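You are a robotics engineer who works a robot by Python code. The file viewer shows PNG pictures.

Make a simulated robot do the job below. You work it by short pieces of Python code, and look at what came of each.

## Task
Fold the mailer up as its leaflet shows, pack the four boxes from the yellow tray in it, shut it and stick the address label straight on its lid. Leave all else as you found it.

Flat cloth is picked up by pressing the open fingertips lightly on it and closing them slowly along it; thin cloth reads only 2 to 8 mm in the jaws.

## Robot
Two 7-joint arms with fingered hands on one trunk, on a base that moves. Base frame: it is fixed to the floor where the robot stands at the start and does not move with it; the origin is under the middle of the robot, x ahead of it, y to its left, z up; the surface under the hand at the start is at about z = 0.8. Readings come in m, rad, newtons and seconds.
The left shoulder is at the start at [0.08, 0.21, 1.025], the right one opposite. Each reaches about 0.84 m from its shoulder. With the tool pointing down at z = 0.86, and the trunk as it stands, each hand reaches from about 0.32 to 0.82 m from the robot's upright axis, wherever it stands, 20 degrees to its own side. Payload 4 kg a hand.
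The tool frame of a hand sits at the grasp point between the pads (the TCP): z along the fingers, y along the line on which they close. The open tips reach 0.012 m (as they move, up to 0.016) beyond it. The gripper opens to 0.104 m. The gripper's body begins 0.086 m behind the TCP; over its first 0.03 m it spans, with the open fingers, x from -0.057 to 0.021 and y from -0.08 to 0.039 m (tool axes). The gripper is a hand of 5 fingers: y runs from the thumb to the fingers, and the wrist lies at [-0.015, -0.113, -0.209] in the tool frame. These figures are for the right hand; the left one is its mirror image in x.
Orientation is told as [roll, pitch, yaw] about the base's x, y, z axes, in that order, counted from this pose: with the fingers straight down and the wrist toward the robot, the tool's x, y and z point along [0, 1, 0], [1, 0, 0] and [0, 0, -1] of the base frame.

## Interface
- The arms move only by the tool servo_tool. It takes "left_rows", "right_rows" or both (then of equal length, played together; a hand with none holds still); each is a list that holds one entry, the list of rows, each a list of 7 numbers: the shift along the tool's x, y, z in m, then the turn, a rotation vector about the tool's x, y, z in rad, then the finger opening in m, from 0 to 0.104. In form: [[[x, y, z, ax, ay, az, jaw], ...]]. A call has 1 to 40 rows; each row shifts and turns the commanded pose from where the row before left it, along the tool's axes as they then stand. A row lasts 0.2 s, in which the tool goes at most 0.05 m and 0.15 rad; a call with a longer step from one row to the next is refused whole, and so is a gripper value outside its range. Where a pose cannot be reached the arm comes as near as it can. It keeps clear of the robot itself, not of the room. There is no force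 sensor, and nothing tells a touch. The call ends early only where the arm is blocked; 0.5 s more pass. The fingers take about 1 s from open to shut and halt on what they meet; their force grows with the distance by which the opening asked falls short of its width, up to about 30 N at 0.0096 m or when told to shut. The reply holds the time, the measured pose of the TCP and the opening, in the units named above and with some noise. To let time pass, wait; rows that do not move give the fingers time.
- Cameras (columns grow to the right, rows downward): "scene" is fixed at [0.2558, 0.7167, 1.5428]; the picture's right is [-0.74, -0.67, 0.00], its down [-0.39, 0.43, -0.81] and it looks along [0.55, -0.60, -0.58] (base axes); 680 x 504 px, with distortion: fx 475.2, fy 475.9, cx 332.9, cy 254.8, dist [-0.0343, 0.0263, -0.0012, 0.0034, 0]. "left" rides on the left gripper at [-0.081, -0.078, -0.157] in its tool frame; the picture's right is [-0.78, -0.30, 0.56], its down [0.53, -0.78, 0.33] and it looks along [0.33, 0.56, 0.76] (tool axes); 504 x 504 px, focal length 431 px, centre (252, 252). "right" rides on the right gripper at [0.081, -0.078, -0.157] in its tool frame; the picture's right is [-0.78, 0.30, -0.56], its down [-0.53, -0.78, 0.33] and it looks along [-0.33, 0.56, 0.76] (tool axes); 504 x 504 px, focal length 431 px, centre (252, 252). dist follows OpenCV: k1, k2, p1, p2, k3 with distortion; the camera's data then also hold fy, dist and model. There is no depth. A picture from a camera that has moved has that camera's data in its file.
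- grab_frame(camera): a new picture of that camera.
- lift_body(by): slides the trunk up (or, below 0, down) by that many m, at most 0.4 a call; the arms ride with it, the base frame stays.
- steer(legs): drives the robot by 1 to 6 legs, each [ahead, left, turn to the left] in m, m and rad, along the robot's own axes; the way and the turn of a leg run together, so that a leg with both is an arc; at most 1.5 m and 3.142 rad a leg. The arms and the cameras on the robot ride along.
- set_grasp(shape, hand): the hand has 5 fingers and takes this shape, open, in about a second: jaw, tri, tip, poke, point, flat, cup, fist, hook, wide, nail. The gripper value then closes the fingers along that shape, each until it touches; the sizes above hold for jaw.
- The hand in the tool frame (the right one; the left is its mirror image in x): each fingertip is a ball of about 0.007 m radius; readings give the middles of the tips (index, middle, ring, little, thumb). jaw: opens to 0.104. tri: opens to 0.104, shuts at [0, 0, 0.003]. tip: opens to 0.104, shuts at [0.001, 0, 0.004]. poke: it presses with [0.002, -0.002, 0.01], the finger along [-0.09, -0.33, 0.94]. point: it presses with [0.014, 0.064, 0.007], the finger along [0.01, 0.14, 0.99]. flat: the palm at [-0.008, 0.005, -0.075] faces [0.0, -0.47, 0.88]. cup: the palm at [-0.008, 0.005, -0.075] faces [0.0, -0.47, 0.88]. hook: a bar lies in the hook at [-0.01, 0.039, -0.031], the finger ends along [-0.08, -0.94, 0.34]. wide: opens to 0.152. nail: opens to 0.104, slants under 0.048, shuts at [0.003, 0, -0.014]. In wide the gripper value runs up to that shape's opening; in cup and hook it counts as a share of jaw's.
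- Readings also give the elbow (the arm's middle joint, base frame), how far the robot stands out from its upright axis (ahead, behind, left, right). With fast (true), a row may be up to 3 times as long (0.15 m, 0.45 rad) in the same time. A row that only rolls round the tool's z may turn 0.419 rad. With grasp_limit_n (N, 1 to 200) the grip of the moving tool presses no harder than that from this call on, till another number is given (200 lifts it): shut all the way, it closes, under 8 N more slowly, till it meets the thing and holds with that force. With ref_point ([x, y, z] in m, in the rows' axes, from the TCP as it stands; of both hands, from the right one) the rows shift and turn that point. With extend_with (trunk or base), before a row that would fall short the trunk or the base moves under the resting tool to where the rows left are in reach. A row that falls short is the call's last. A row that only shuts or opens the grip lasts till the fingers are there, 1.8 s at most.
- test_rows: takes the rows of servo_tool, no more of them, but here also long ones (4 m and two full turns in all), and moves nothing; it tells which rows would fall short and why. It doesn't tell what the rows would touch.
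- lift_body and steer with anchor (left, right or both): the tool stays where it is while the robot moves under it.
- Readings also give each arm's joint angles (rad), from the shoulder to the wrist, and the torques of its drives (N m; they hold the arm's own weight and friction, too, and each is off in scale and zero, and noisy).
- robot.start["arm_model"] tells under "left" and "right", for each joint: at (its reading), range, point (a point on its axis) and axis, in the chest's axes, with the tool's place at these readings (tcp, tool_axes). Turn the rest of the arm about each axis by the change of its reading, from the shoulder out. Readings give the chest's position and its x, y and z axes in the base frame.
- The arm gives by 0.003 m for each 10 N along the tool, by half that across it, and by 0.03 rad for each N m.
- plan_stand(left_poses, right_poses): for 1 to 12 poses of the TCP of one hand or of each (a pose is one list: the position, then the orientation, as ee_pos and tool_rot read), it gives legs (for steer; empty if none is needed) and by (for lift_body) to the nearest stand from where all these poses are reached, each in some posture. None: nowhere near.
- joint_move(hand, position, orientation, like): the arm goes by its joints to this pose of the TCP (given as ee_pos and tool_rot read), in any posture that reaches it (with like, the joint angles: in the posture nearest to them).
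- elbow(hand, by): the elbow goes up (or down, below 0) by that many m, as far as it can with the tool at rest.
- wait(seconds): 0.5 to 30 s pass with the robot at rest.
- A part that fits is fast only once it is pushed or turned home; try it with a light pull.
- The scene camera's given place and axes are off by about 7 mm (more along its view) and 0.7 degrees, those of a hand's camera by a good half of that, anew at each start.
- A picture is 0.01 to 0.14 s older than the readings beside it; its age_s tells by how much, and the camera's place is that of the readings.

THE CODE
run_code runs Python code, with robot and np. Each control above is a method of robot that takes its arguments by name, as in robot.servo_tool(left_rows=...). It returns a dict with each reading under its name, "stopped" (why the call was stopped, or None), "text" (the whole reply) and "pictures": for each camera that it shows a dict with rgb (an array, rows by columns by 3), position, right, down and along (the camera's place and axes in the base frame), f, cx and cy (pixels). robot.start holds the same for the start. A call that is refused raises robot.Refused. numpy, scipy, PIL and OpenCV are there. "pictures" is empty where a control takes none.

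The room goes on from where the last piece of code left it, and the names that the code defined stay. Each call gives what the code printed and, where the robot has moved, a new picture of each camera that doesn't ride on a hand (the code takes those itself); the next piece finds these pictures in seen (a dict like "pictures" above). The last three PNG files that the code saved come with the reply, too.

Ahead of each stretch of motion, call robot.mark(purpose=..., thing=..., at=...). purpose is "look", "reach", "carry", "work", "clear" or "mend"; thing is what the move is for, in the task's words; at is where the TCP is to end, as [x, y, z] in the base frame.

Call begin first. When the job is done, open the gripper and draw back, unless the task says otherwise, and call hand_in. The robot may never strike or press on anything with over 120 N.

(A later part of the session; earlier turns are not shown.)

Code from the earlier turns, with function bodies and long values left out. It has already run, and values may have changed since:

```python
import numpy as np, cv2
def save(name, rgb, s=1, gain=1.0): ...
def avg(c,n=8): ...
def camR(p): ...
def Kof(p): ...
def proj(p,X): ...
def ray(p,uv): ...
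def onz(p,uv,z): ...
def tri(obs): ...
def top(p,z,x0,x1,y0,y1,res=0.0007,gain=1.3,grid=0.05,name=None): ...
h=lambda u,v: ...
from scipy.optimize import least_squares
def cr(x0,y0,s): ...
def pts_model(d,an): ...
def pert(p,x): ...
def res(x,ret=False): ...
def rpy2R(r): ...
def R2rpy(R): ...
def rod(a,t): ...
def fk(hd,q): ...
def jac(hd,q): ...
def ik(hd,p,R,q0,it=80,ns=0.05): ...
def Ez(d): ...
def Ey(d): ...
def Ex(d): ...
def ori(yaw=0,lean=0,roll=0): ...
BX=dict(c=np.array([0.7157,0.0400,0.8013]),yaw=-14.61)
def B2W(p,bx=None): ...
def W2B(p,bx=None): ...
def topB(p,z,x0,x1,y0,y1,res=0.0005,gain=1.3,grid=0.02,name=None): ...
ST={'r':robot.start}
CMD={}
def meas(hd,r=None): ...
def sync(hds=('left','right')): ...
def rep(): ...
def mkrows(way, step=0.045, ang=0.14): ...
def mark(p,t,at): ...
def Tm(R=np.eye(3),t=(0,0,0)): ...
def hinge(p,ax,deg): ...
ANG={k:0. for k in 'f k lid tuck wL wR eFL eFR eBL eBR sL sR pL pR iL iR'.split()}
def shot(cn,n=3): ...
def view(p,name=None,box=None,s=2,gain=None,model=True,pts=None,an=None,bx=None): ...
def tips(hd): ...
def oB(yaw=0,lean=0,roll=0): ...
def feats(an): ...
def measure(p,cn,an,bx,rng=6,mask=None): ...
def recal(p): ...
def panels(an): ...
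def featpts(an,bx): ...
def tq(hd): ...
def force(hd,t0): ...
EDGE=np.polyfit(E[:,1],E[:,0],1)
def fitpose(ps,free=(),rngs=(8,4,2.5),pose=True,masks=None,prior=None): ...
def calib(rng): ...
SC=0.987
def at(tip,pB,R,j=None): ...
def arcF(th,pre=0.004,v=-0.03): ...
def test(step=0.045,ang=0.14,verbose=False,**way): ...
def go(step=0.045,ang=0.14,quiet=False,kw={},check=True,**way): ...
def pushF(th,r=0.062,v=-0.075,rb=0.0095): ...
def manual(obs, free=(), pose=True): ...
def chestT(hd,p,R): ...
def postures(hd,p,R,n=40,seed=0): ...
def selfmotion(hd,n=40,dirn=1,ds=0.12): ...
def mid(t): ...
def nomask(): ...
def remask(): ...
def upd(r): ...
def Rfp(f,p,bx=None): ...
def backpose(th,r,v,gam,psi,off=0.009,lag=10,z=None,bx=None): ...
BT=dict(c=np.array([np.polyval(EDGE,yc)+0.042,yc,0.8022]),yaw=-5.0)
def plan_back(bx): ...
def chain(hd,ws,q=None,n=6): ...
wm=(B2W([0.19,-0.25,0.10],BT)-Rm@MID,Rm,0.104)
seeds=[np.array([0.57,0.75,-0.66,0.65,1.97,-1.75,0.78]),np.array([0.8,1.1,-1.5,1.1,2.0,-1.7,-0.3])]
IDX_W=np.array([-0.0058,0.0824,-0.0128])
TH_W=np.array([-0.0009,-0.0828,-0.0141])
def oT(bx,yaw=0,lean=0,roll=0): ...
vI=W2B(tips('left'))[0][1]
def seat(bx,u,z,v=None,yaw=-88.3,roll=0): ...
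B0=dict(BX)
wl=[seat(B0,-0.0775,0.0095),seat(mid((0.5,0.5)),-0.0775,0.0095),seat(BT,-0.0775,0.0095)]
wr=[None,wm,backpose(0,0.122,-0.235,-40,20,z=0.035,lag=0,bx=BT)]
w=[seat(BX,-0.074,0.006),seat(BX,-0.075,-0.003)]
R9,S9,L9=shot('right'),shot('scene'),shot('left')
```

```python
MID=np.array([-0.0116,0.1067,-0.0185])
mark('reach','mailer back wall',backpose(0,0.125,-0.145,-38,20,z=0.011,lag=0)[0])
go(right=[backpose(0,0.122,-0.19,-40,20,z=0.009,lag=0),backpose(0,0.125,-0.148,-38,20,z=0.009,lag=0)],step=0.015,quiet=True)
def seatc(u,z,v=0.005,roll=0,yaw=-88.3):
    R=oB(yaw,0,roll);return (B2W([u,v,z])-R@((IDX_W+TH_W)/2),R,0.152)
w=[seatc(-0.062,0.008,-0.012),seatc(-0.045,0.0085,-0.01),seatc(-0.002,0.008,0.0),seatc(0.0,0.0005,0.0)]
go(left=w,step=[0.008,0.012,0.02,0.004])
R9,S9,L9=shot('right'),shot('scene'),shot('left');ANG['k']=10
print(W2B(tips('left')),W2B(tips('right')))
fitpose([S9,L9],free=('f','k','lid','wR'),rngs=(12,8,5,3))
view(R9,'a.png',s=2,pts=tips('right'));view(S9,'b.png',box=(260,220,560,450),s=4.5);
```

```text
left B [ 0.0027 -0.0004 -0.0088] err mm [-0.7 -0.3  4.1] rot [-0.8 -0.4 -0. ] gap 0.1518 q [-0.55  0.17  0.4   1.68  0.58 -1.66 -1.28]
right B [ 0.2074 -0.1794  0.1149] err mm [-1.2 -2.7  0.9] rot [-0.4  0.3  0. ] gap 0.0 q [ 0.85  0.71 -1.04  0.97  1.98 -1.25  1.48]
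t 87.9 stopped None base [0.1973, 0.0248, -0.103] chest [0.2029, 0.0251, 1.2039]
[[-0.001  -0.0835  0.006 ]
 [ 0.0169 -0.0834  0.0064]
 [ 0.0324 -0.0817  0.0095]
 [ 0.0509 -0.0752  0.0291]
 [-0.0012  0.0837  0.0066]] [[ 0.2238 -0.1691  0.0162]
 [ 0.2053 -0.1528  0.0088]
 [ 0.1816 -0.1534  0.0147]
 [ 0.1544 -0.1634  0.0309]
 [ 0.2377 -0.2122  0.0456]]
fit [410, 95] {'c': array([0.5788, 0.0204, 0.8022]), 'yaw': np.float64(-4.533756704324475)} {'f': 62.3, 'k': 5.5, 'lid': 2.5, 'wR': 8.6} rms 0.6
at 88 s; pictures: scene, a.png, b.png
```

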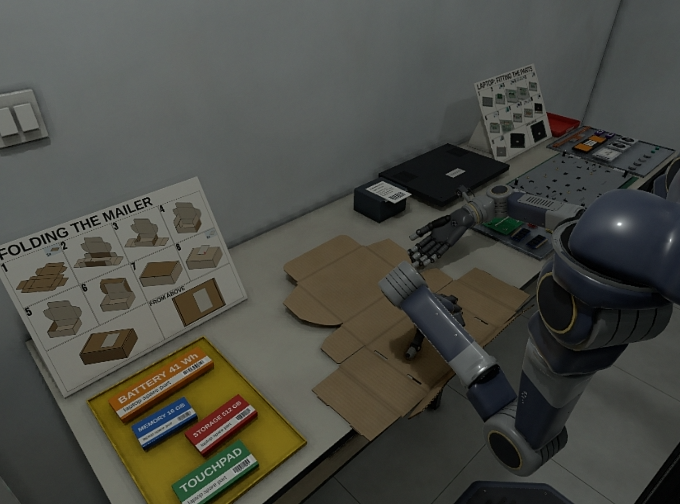

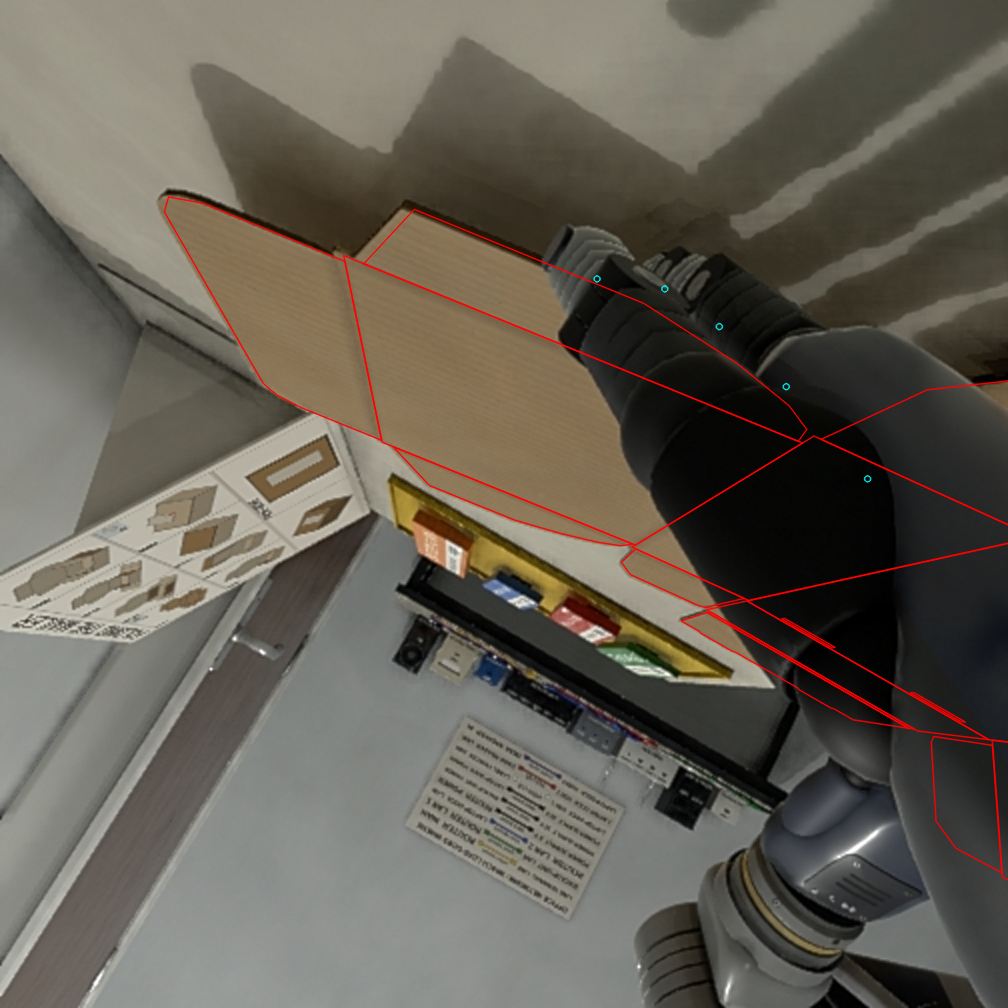

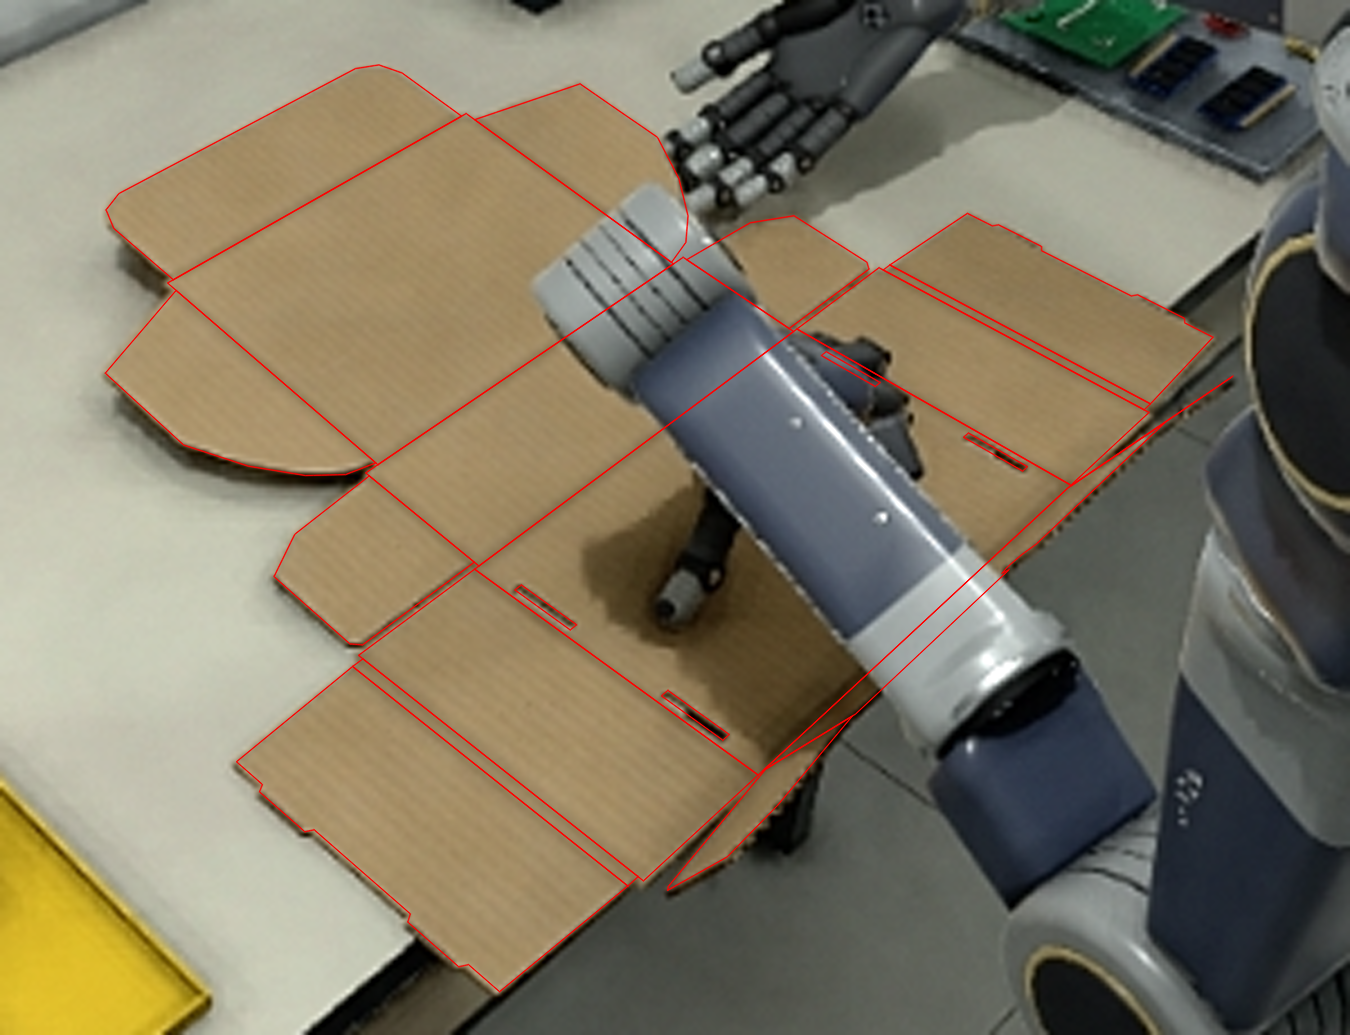

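```python
w=[backpose(10,0.125,-0.135,-37,16,lag=5),backpose(24,0.122,-0.12,-33,8,lag=6),backpose(40,0.115,-0.108,-27,0,lag=6),backpose(52,0.11,-0.10,-22,-10,lag=4),backpose(64,0.105,-0.095,-16,-22,lag=2)]
mark('work','mailer back wall',w[-1][0])
go(right=w,step=0.02,ang=0.1)
R9,S9,L9=shot('right'),shot('scene'),shot('left');ANG.update(k=60,lid=15,wR=10)
print(W2B(tips('left')),W2B(tips('right')))
view(R9,'a.png',s=2,pts=tips('right'));view(S9,'b.png',box=(260,150,560,450),s=4);
```

```text
left B [ 0.004   0.0001 -0.0075] err mm [1.8 1.2 5.4] rot [-0.8 -0.6  0.6] gap 0.1518 q [-0.55  0.17  0.4   1.68  0.58 -1.66 -1.27]
right B [ 0.076  -0.1497  0.1629] err mm [1.2 0.  0.8] rot [-0.2  0.3  0.2] gap 0.0 q [ 0.63  0.92 -1.03  0.84  2.02 -1.83  0.39]
t 91.8 stopped None base [0.1974, 0.0248, -0.103] chest [0.2031, 0.0264, 1.2023]
[[ 0.0003 -0.0829  0.0074]
 [ 0.0177 -0.0816  0.0076]
 [ 0.0337 -0.0811  0.011 ]
 [ 0.0521 -0.0745  0.0306]
 [ 0.0008  0.0849  0.0062]] [[ 0.1456 -0.0961  0.1149]
 [ 0.1379 -0.0956  0.0908]
 [ 0.1269 -0.1127  0.0776]
 [ 0.1159 -0.1435  0.0708]
 [ 0.1552 -0.1277  0.1587]]
at 92 s; pictures: scene, a.png, b.png
```

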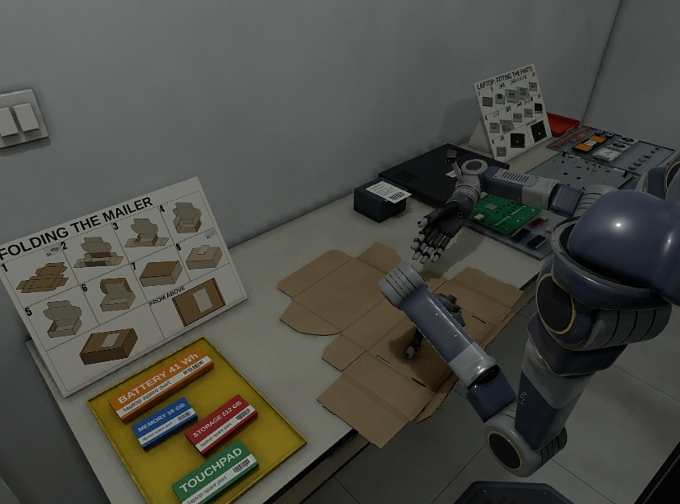

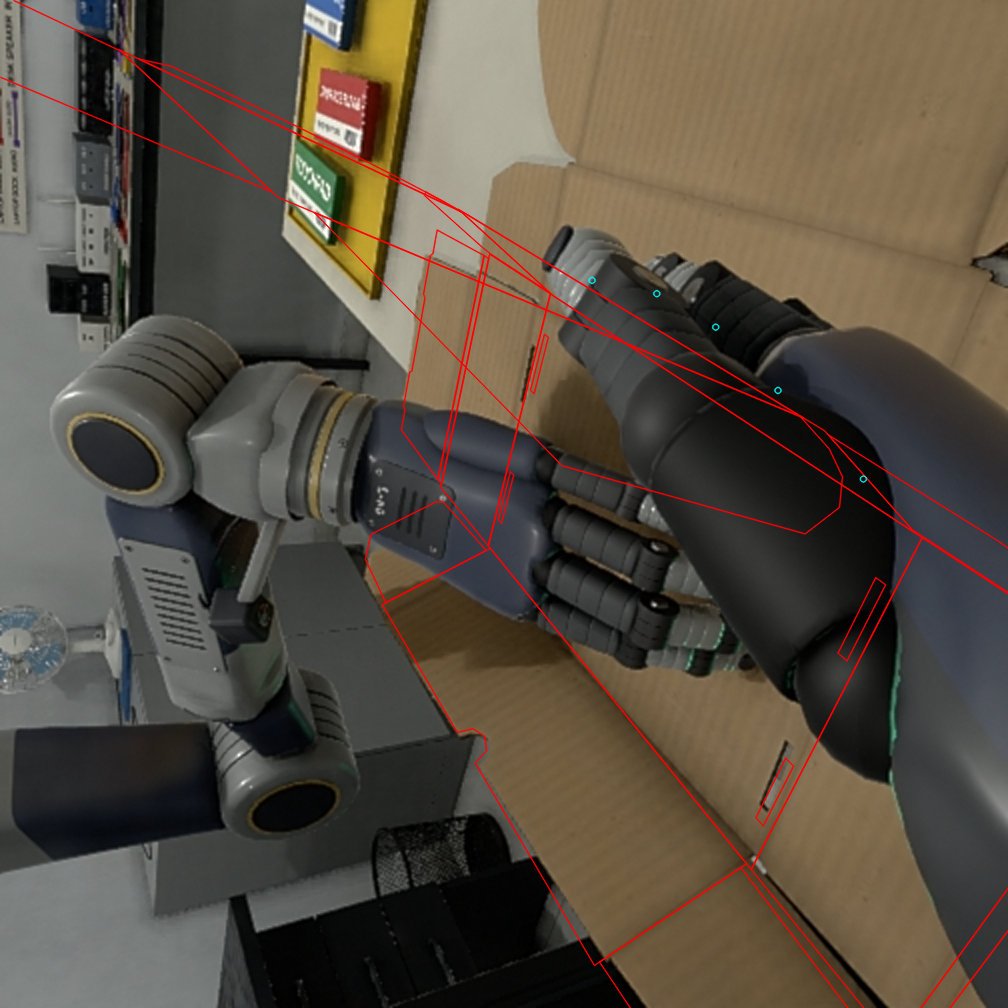

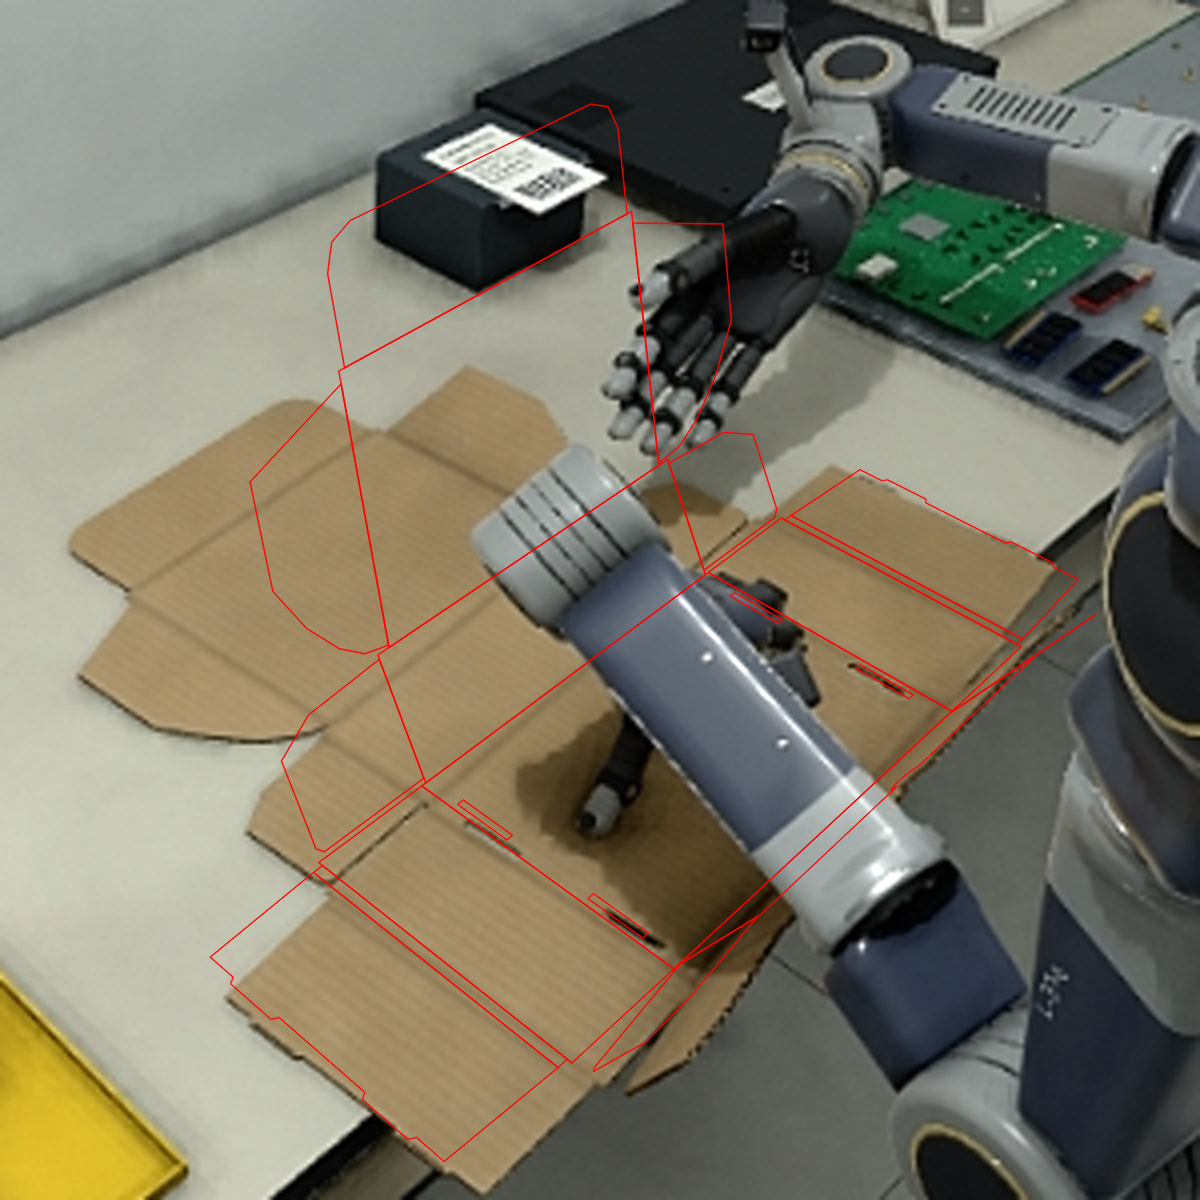

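```python
k=cr(260,150,4);ANG.update(k=2,lid=0,wR=30)
manual([(S9,'iL',(.0765,.2845),k(227,996)),(S9,'iL',(-.0765,.2845),k(484,1195)),(S9,'wL',(.29,.183),k(79,676)),(S9,'iR',(.0765,-.2845),k(833,465)),(S9,'wR',(.29,-.183),k(466,366)),(S9,'lid',(.32,-.116),k(380,430))],free=('wR','k'))
fitpose([S9,L9],free=('f','k','lid','wR','eBR'),rngs=(8,5,3))
def edgeB(): return np.array([W2B([np.polyval(EDGE,y),y,0.8]) for y in(0.12,-0.08)])
print(W2B(tips('left')),edgeB())
view(S9,'b.png',box=(260,190,560,460),s=4.5);view(L9,'a.png');
```

```text
manual {'c': array([0.5752, 0.0257, 0.8022]), 'yaw': np.float64(-0.7415110542437847)} {'wR': 36.4, 'k': -0.2} [ 0.   0.1 -0.1 -0.2  0.2  0.4 -0.5  0.3  0.5 -0.4 -0.1  0. ]
fit [436, 90] {'c': array([0.5764, 0.0244, 0.8022]), 'yaw': np.float64(-0.5270415977844343)} {'f': 62.0, 'k': -0.3, 'lid': 0.6, 'wR': 33.1, 'eBR': -0.7} rms 0.53
[[-0.003  -0.0867  0.0074]
 [ 0.0144 -0.0866  0.0076]
 [ 0.0304 -0.0872  0.011 ]
 [ 0.0493 -0.082   0.0306]
 [ 0.0092  0.0806  0.0062]] [[-0.0322  0.0953 -0.0022]
 [-0.0476 -0.1048 -0.0022]]
at 92 s; pictures: b.png, a.png
```

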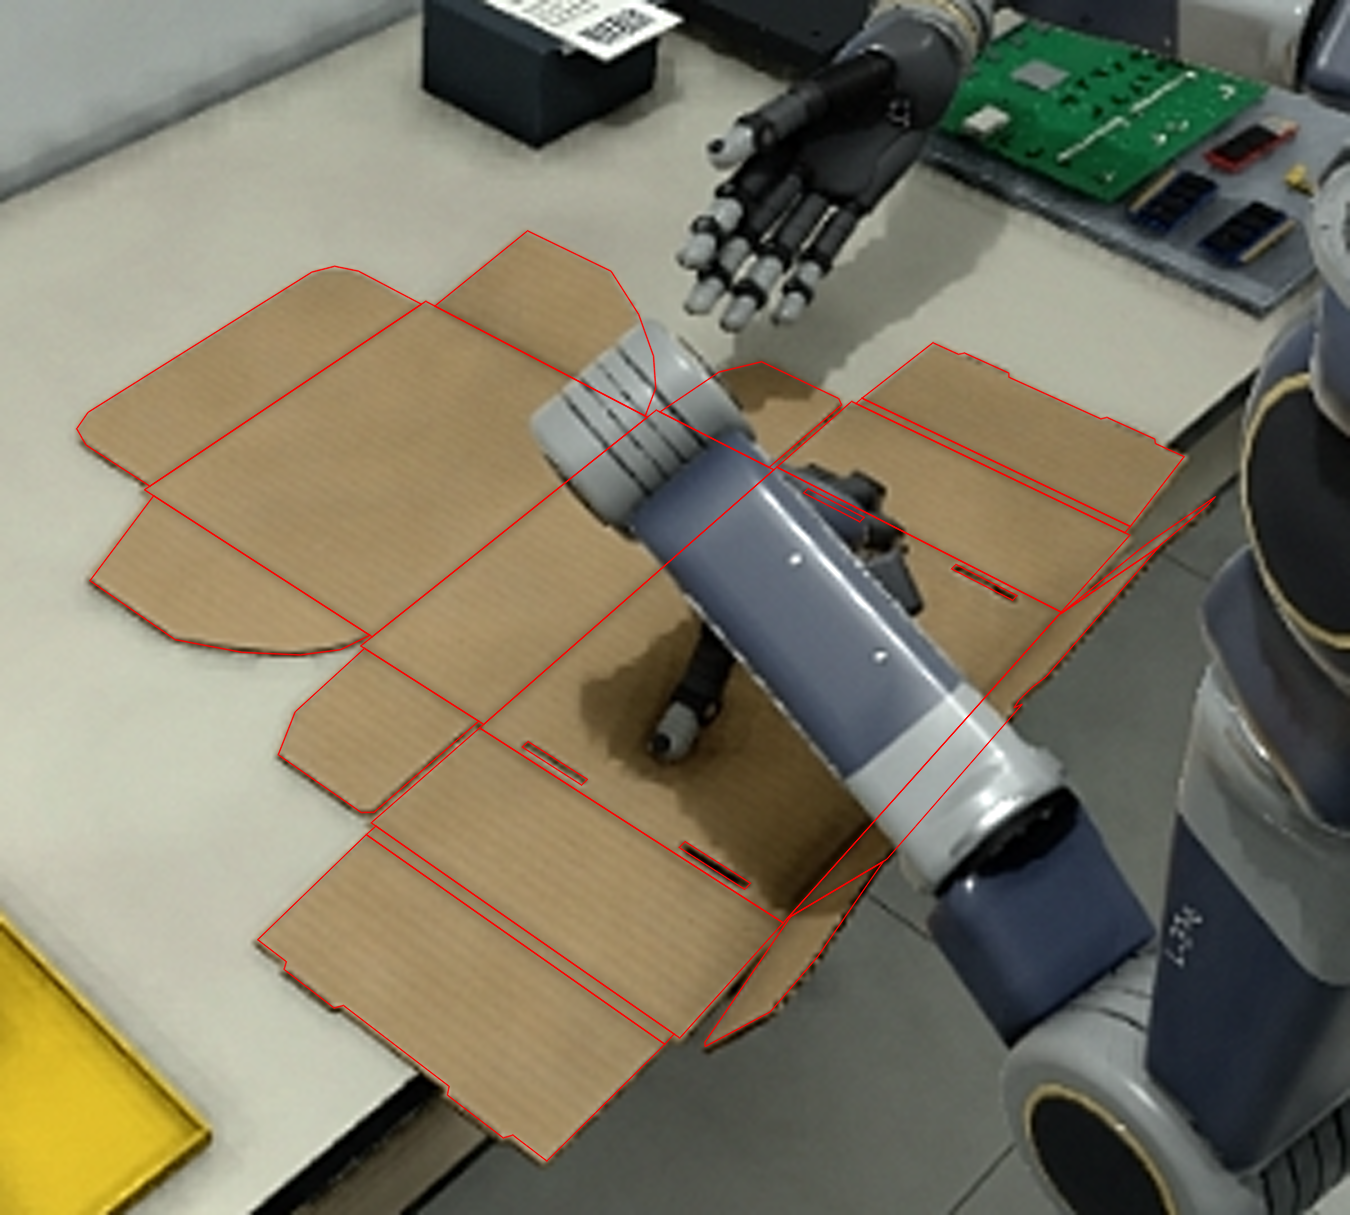

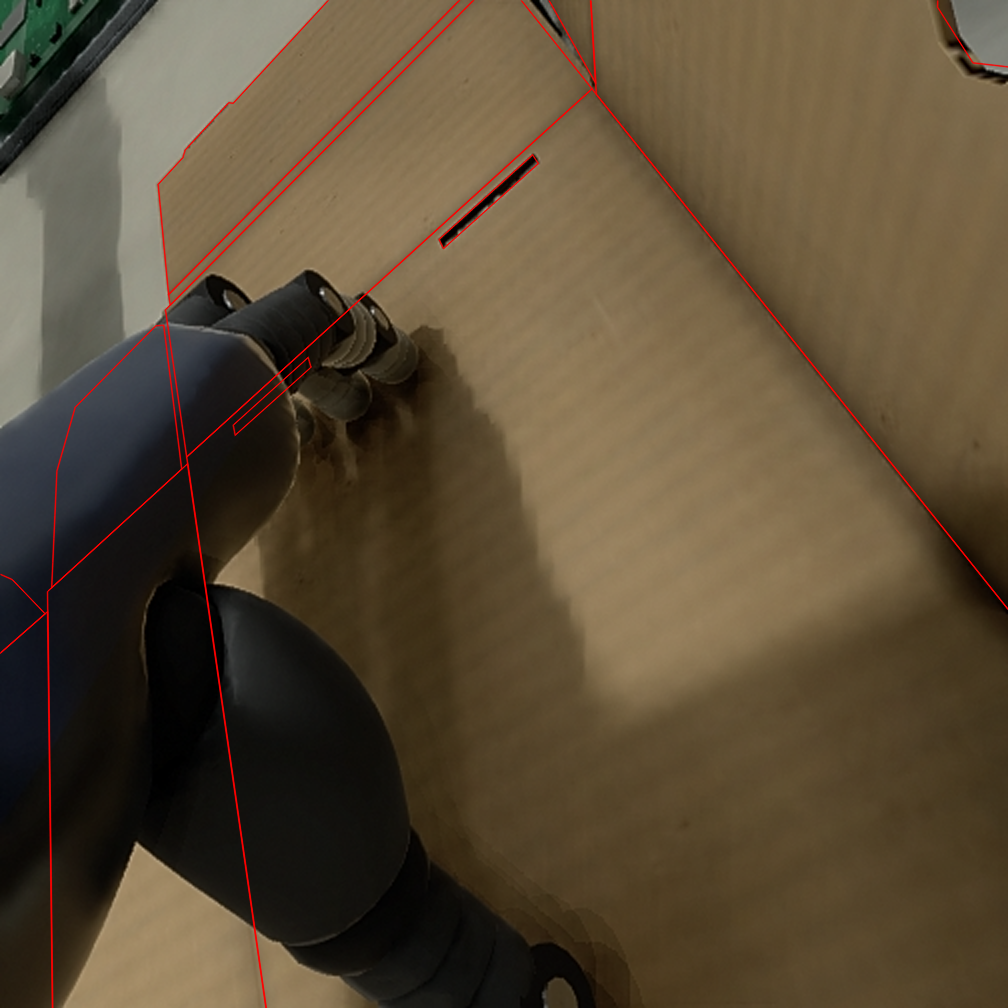

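```python
ANG.update(k=0,lid=0,eBR=0)
E0=np.array([np.polyval(EDGE,0.0),0.0,0.8005]);EA=np.array([EDGE[0],1,0]);EA/=np.linalg.norm(EA)
def tilt(w,beta,bh=None):
    Rt=rod(EA,-np.radians(beta));return (E0+Rt@(w[0]-E0),Rt@w[1],w[2])
def seatT(u,z,beta,v=-0.01,roll=0): return tilt(seatc(u,z,v,roll),beta)
print(W2B(seatc(0,0.008,0,20)[0]+seatc(0,0.008,0,20)[1]@np.array([0,0,-0.1])))
ins0=tilt(backpose(0,0.13,-0.21,-17,8,off=0.028,lag=4),22);ins1=tilt(backpose(0,0.13,-0.078,-17,8,off=0.026,lag=4),22)
lift=[tilt(backpose(2,0.128,-0.078,-19,8,off=0.018,lag=5),22),tilt(backpose(9,0.127,-0.078,-21,5,off=0.018,lag=5),20),tilt(backpose(33,0.122,-0.08,-22,-4,off=0.018,lag=4),10),backpose(58,0.116,-0.083,-18,-18,off=0.017,lag=2),backpose(80,0.102,-0.085,-4,-38,off=0.011,lag=0)]
out=backpose(50,0.125,-0.21,-30,0,lag=0)
chain('right',[out,ins0,ins1]+lift);
wl=[seatT(-0.02,0.011,0),seatT(-0.072,0.0095,0),seatT(-0.072,0.007,8),seatT(-0.072,0.007,22)]
test(left=wl,right=[None,out,None,ins0],verbose=True)
```

```text
[-0.0264 -0.001   0.0905]
[ 0.75  0.87 -0.86  0.61  2.08 -1.85  0.43] err 0.000 mg 0.15 elbow [-0.18 -0.39  0.2 ] wrist [ 0.1  -0.49  0.14]
[ 0.32  1.37 -0.33  0.03  1.68 -2.01  0.3 ] err 0.271 mg 0.00 elbow [-0.05 -0.34  0.32] wrist [ 0.23 -0.45  0.29]
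[ 0.24  0.82 -0.12  0.37  1.73 -1.8   0.89] err 0.188 mg 0.21 elbow [-0.12 -0.29  0.18] wrist [ 0.15 -0.36  0.09]
[ 0.32  0.75 -0.32  0.58  1.87 -1.73  0.98] err 0.000 mg 0.28 elbow [-0.14 -0.3   0.17] wrist [ 0.14 -0.36  0.11]
[ 0.36  0.77 -0.43  0.61  1.91 -1.73  0.93] err 0.000 mg 0.28 elbow [-0.14 -0.31  0.17] wrist [ 0.15 -0.36  0.12]
[ 0.39  0.85 -0.61  0.57  1.96 -1.81  0.66] err 0.000 mg 0.20 elbow [-0.13 -0.33  0.19] wrist [ 0.16 -0.37  0.14]
[ 0.42  0.97 -0.88  0.55  2.01 -1.88  0.36] err 0.000 mg 0.12 elbow [-0.11 -0.35  0.22] wrist [ 0.18 -0.36  0.18]
[ 0.53  1.16 -1.31  0.87  2.09 -1.83  0.21] err 0.000 mg 0.18 elbow [-0.11 -0.39  0.28] wrist [ 0.18 -0.31  0.26]
11 rows: right hand would fall short: row 10, 11 (row 10: joint 4, 6 at its end (1 is at the shoulder); short by 0.018 m and 0.122 rad; the last pose is in reach with the trunk moved by -0.2 m; with extend_with the robot looks for a place from which the rows are in reach)
at 92 s; pictures: scene
```

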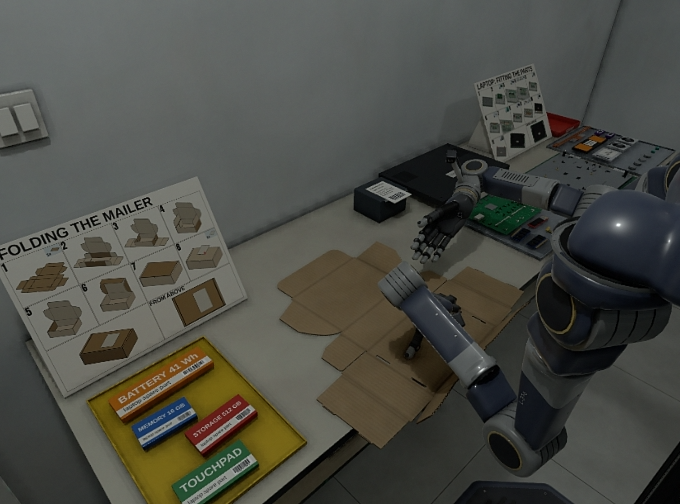

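```python
out=backpose(40,0.135,-0.2,-36,10,lag=0);ins0=backpose(0,0.13,-0.195,-36,16,z=0.035,lag=-6)
insm=tilt(backpose(0,0.13,-0.14,-24,12,off=0.03,lag=4),22)
mark('mend','mailer back wall',ins1[0])
go(left=wl+[None,None],right=[None,out,ins0,None,insm,ins1],step=[0.02,0.03,0.03,0.012,0.025,0.02],ang=0.1)
R9,S9,L9=shot('right'),shot('scene'),shot('left')
def viewT(p,name,beta,**k):
    Rt=rod(EA,np.radians(beta));q=dict(p);q['position']=E0+Rt@(p['position']-E0)
    for a_ in('right','down','along'):q[a_]=Rt@p[a_]
    return view(q,name,**k)
print(W2B(tips('left')),W2B(tips('right')))
viewT(R9,'a.png',22,s=2);viewT(S9,'b.png',22,box=(260,150,560,450),s=4);
```

```text
left B [-0.0656 -0.0091 -0.0165] err mm [-0.8  1.3  0.2] rot [-0.1 -0.2  0. ] gap 0.1518 q [-0.79 -0.39  0.22  2.04  0.44 -0.96 -1.09]
right B [ 0.1765 -0.1383  0.16  ] err mm [-0.7 -0.4  1.2] rot [-0.2  0.4 -0.4] gap 0.0 q [ 0.39  0.84 -0.79  0.43  2.29 -1.68  0.87]
t 97.6 stopped None base [0.1974, 0.0248, -0.103] chest [0.2035, 0.0249, 1.2031]
[[-0.0745 -0.0919 -0.0025]
 [-0.0593 -0.0903  0.0029]
 [-0.0448 -0.0898  0.013 ]
 [-0.0348 -0.0828  0.0379]
 [-0.0735  0.0758 -0.0064]] [[ 0.2207 -0.0918  0.083 ]
 [ 0.2021 -0.0791  0.0716]
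 [ 0.1788 -0.0851  0.0683]
 [ 0.153  -0.1061  0.0675]
 [ 0.2365 -0.1401  0.1035]]
at 98 s; pictures: scene, a.png, b.png
```

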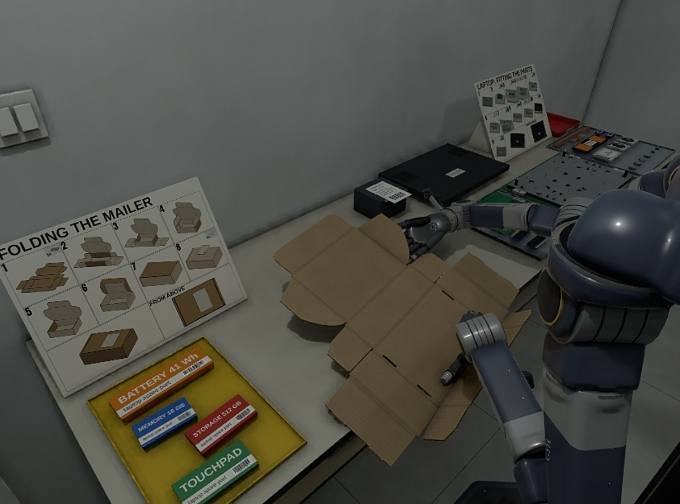

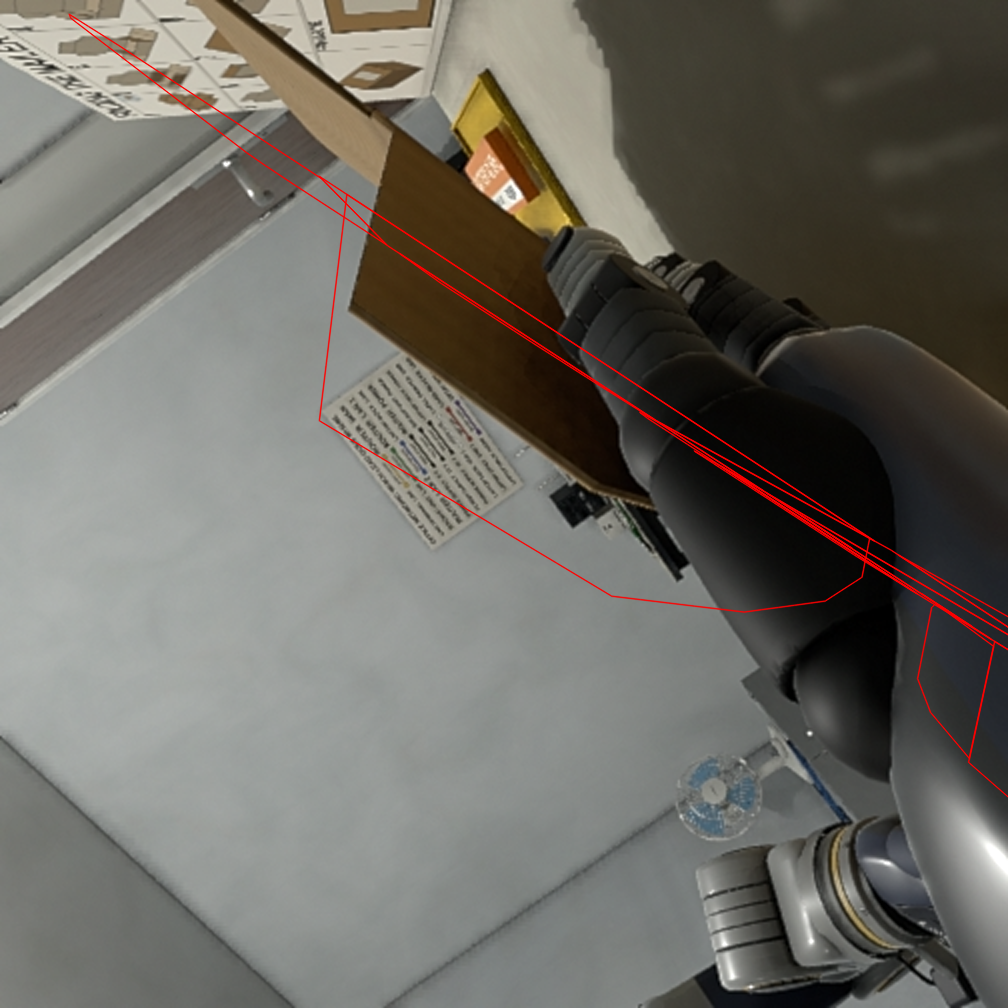

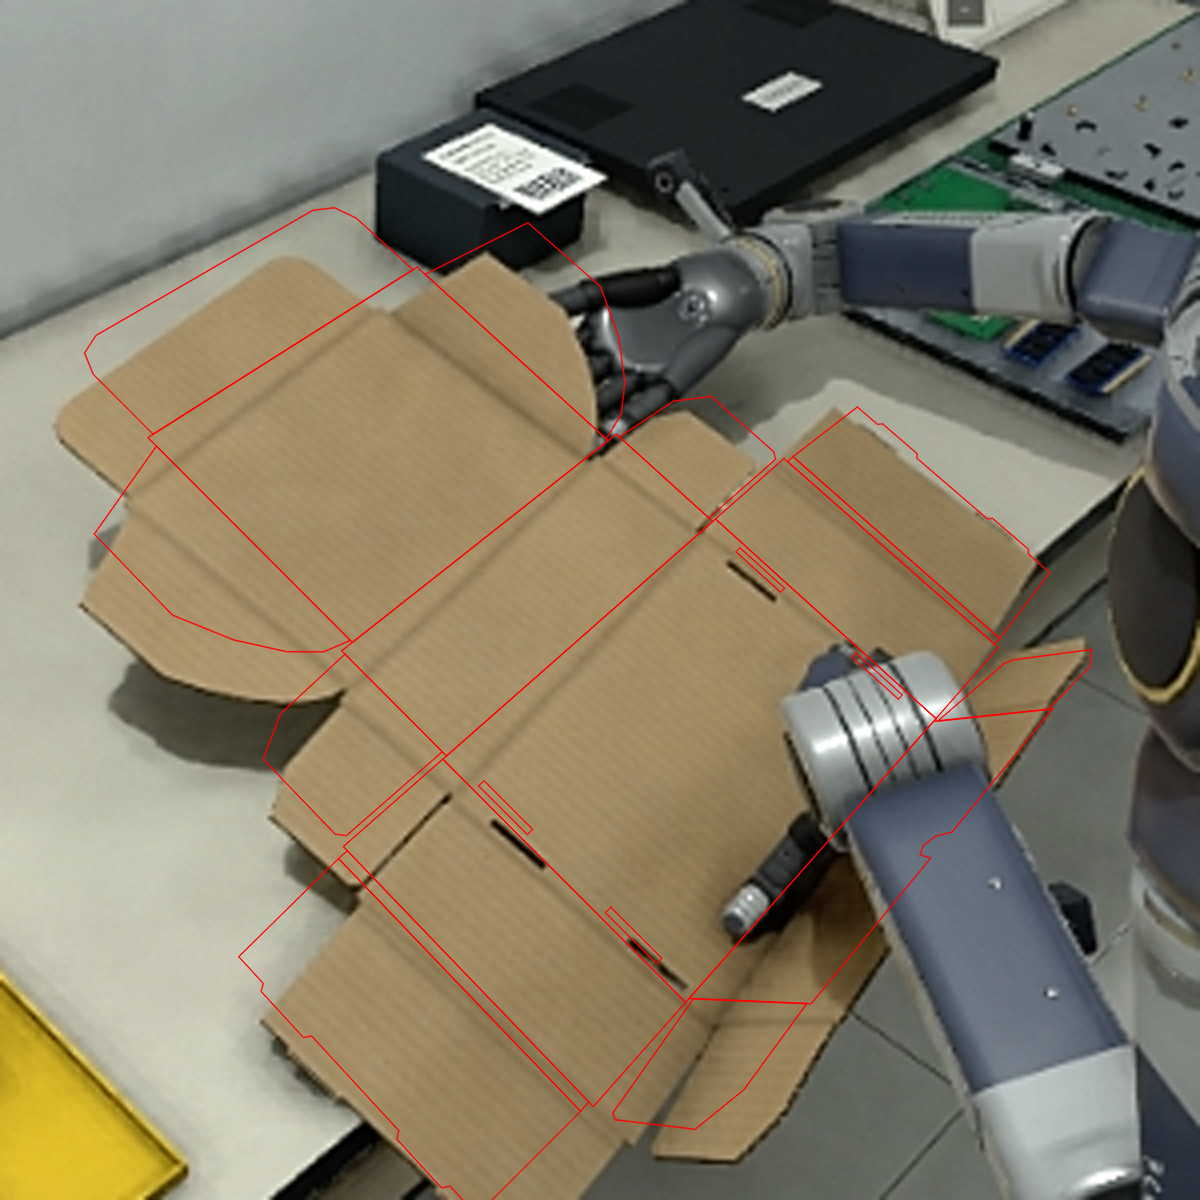

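```python
def untilt(p,beta):
    Rt=rod(EA,np.radians(beta));q=dict(p);q['position']=E0+Rt@(p['position']-E0)
    for a_ in('right','down','along'):q[a_]=Rt@p[a_]
    return q
def manualT(obs,beta,free=()):
    def un(x):
        an=dict(ANG);an.update(zip(free,x[4:]));return an,dict(c=np.r_[x[:2],BX['c'][2]],yaw=x[2])
    x0=np.r_[BX['c'][:2],BX['yaw'],beta,[ANG[k] for k in free]]
    def rs(x):
        an,bx=un(x);T=panels(an)['_T']
        return np.r_[np.ravel([proj(untilt(p,x[3]),B2W((T[k]@np.r_[f,0,1])[:3]*SC,bx))-uv for p,k,f,uv in obs]),(x[4:]-x0[4:])/10]
    so=least_squares(rs,x0,x_scale=np.r_[0.001,0.001,0.3,0.3,np.ones(len(free))]);an,bx=un(so.x);ANG.update(an);BX.update(bx)
    print(BX,'beta',so.x[3],{k:round(float(ANG[k]),1) for k in free},np.round(so.fun,1));return so.x[3]
k=cr(260,150,4)
beta=manualT([(S9,'iL',(.0765,.2845),k(261,1020)),(S9,'wL',(.29,.183),k(79,604)),(S9,'iR',(.0765,-.2845),k(833,408)),(S9,'wR',(.29,-.183),k(484,254)),(S9,'lid',(.32,-.116),k(378,312)),(S9,'base',(.0828,.1275),k(450,797)),(S9,'base',(.0828,-.1275),k(699,530)),(S9,'base',(-.0608,.1212),k(682,988)),(S9,'iL',(-.0765,.2845),(389.5,464.5)),(R9,'wR',(.29,-.183),h(350,308)),(R9,'lid',(.32,-.116),h(385,122))],20,free=('k','wR','sL','sR'))
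Rt=rod(EA,np.radians(beta));U=lambda X:W2B(E0+(X-E0)@Rt.T)
print(U(tips('left')),U(tips('right')),edgeB())
viewT(R9,'a.png',beta,s=2);viewT(S9,'b.png',beta,box=(260,180,560,480),s=4);
```

```text
{'c': array([0.5691, 0.0311, 0.8022]), 'yaw': np.float64(3.583805068406004)} beta 22.401365670525472 {'k': -5.8, 'wR': 34.5, 'sL': -0.2, 'sR': -1.3} [ 0.5 -0.6 -0.4  1.  -1.  -0.8 -0.7 -0.4 -0.5 -0.6  0.3 -0.4  0.6 -0.9 -0.4 -0.1  0.1  1.5  1.7  0.9 -1.7 -1.2 -0.6  0.1 -0.  -0.1]
[[-0.0723 -0.0938  0.0082]
 [-0.0561 -0.0934  0.0074]
 [-0.0389 -0.0943  0.0113]
 [-0.0197 -0.0894  0.0307]
 [-0.0599  0.0736  0.0091]] [[ 0.2324 -0.1163 -0.0249]
 [ 0.2119 -0.1019 -0.028 ]
 [ 0.1887 -0.1063 -0.0224]
 [ 0.1629 -0.1257 -0.014 ]
 [ 0.2509 -0.1666 -0.0134]] [[-0.0184  0.0902 -0.0022]
 [-0.0482 -0.1083 -0.0022]]
at 98 s; pictures: a.png, b.png
```

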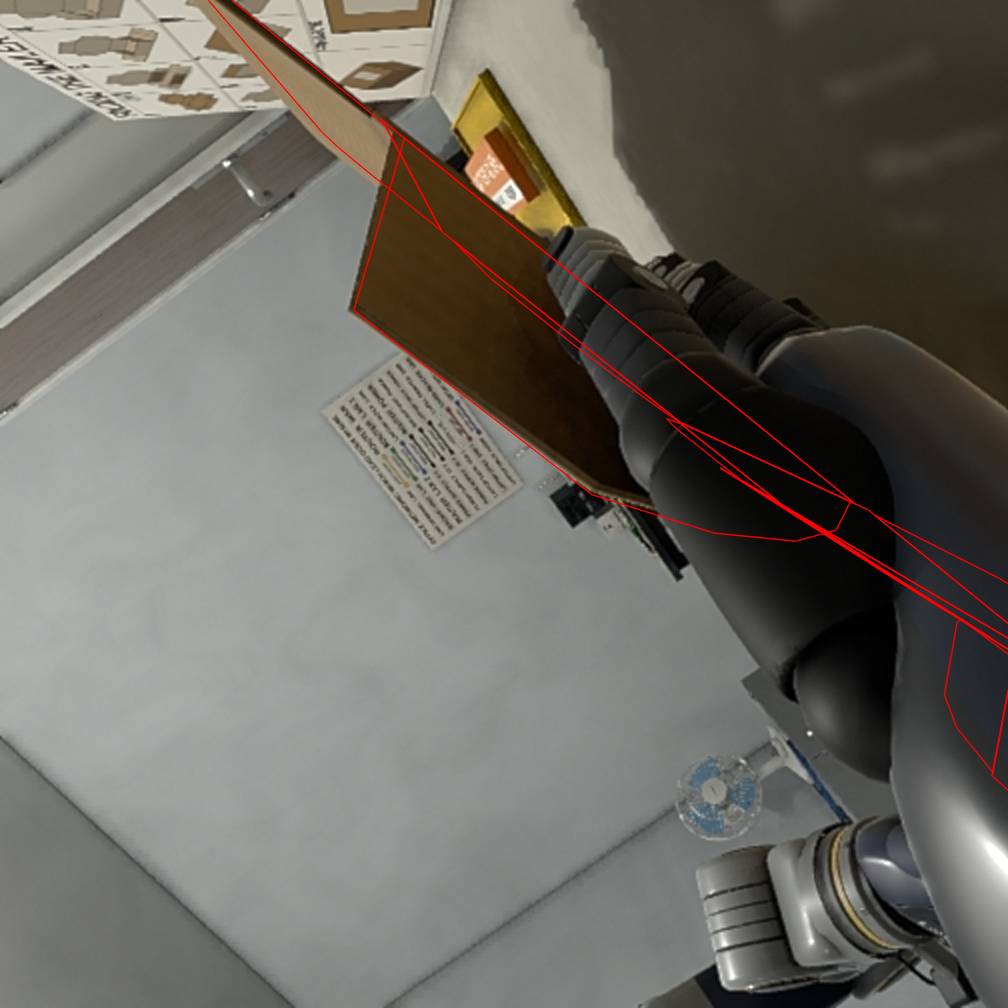

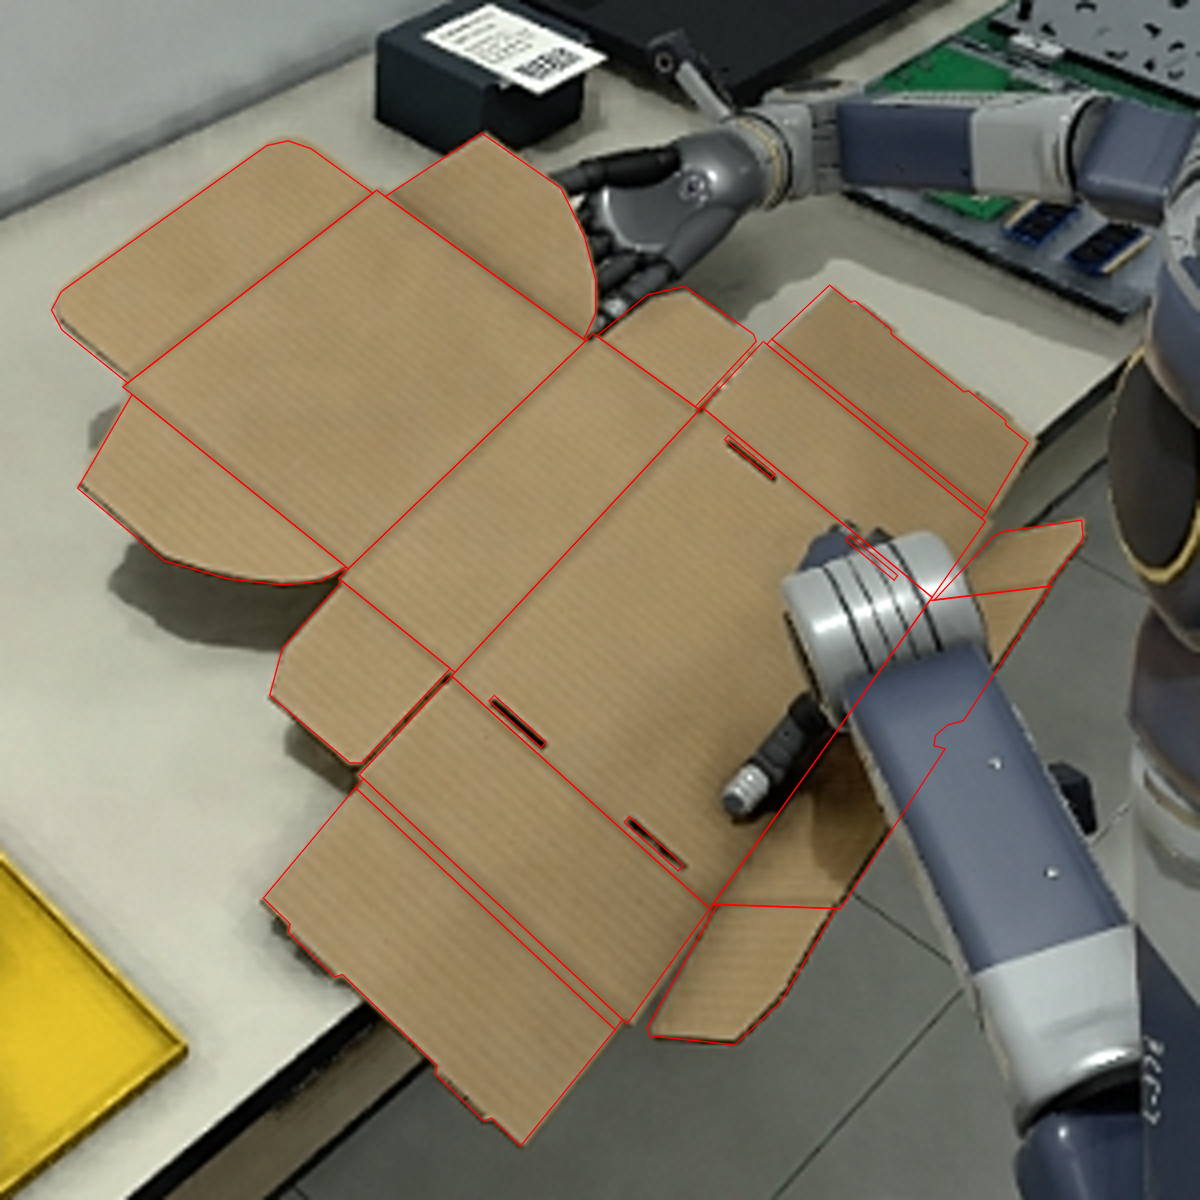

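```python
ANG.update(sL=0,sR=0)
def rel(w,dB,beta):  # shift in the tipped blank's axes
    return (w[0]+rod(EA,-np.radians(beta))@Ez(BX['yaw'])@np.array(dB),w[1],w[2])
cur=tuple(CMD['right'])
i1=rel(cur,[0,0,-0.009],22);i2=rel(cur,[0,0.028,-0.011],22);i3=rel(cur,[0,0.028,-0.001],22)
lift=[tilt(backpose(5,0.127,-0.075,-22,10,off=0.019,lag=5),20),tilt(backpose(31,0.122,-0.076,-25,0,off=0.02,lag=4),10),backpose(56,0.116,-0.078,-22,-14,off=0.02,lag=2),backpose(70,0.108,-0.08,-14,-28,off=0.015,lag=0),backpose(84,0.10,-0.082,-4,-40,off=0.011,lag=0),backpose(100,0.092,-0.085,6,-45,lag=0),backpose(115,0.085,-0.085,13,-40,lag=0),backpose(130,0.082,-0.085,18,-35,lag=0)]
chain('right',[i1,i2,i3]+lift);
wl=[None,None,seatT(-0.04,0.0075,22,yaw=-94) if False else None]
def seatT(u,z,beta,v=-0.012,roll=0,yaw=-92): return tilt(seatc(u,z,v,roll,yaw),beta)
wl=[None,None,seatT(-0.04,0.0075,22),seatT(0.005,0.0065,20),seatT(0.012,0.003,10),seatT(0.012,-0.003,0)]
test(left=wl,right=[i1,i2,i3]+lift[:3],verbose=True)
test(left=wl+[None,None],right=[i1,i2,i3]+lift[:5],verbose=True)
```

```text
[ 0.24  0.86 -0.19  0.27  1.78 -1.8   0.83] err 0.000 mg 0.21 elbow [-0.13 -0.29  0.19] wrist [ 0.14 -0.38  0.08]
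[ 0.18  0.81 -0.13  0.35  1.76 -1.75  0.85] err 0.000 mg 0.26 elbow [-0.13 -0.27  0.18] wrist [ 0.14 -0.35  0.08]
[ 0.21  0.77 -0.19  0.45  1.81 -1.73  0.91] err 0.000 mg 0.28 elbow [-0.14 -0.28  0.17] wrist [ 0.13 -0.35  0.08]
[ 0.29  0.72 -0.36  0.66  1.85 -1.66  1.01] err 0.000 mg 0.35 elbow [-0.16 -0.29  0.16] wrist [ 0.13 -0.35  0.12]
[ 0.35  0.81 -0.57  0.63  1.92 -1.74  0.72] err 0.000 mg 0.27 elbow [-0.15 -0.31  0.18] wrist [ 0.14 -0.36  0.14]
[ 0.38  0.93 -0.82  0.58  1.98 -1.83  0.39] err 0.000 mg 0.17 elbow [-0.13 -0.33  0.21] wrist [ 0.16 -0.36  0.17]
[ 0.46  1.05 -1.13  0.75  2.06 -1.83  0.24] err 0.000 mg 0.18 elbow [-0.13 -0.37  0.25] wrist [ 0.17 -0.34  0.22]
[ 0.52  1.18 -1.35  0.94  2.08 -1.78  0.19] err 0.000 mg 0.23 elbow [-0.12 -0.39  0.28] wrist [ 0.17 -0.3   0.28]
[ 0.62  1.24 -1.47  1.19  2.03 -1.68  0.14] err 0.000 mg 0.32 elbow [-0.14 -0.41  0.3 ] wrist [ 0.13 -0.28  0.3 ]
[ 0.73  1.19 -1.52  1.34  1.96 -1.6  -0.05] err 0.000 mg 0.41 elbow [-0.17 -0.43  0.29] wrist [ 0.1  -0.29  0.28]
[ 0.86  1.13 -1.57  1.49  1.84 -1.5  -0.23] err 0.000 mg 0.51 elbow [-0.2  -0.44  0.27] wrist [ 0.06 -0.29  0.27]
10 rows: every row is in reach
16 rows: every row is in reach
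at 98 s; pictures: scene
```

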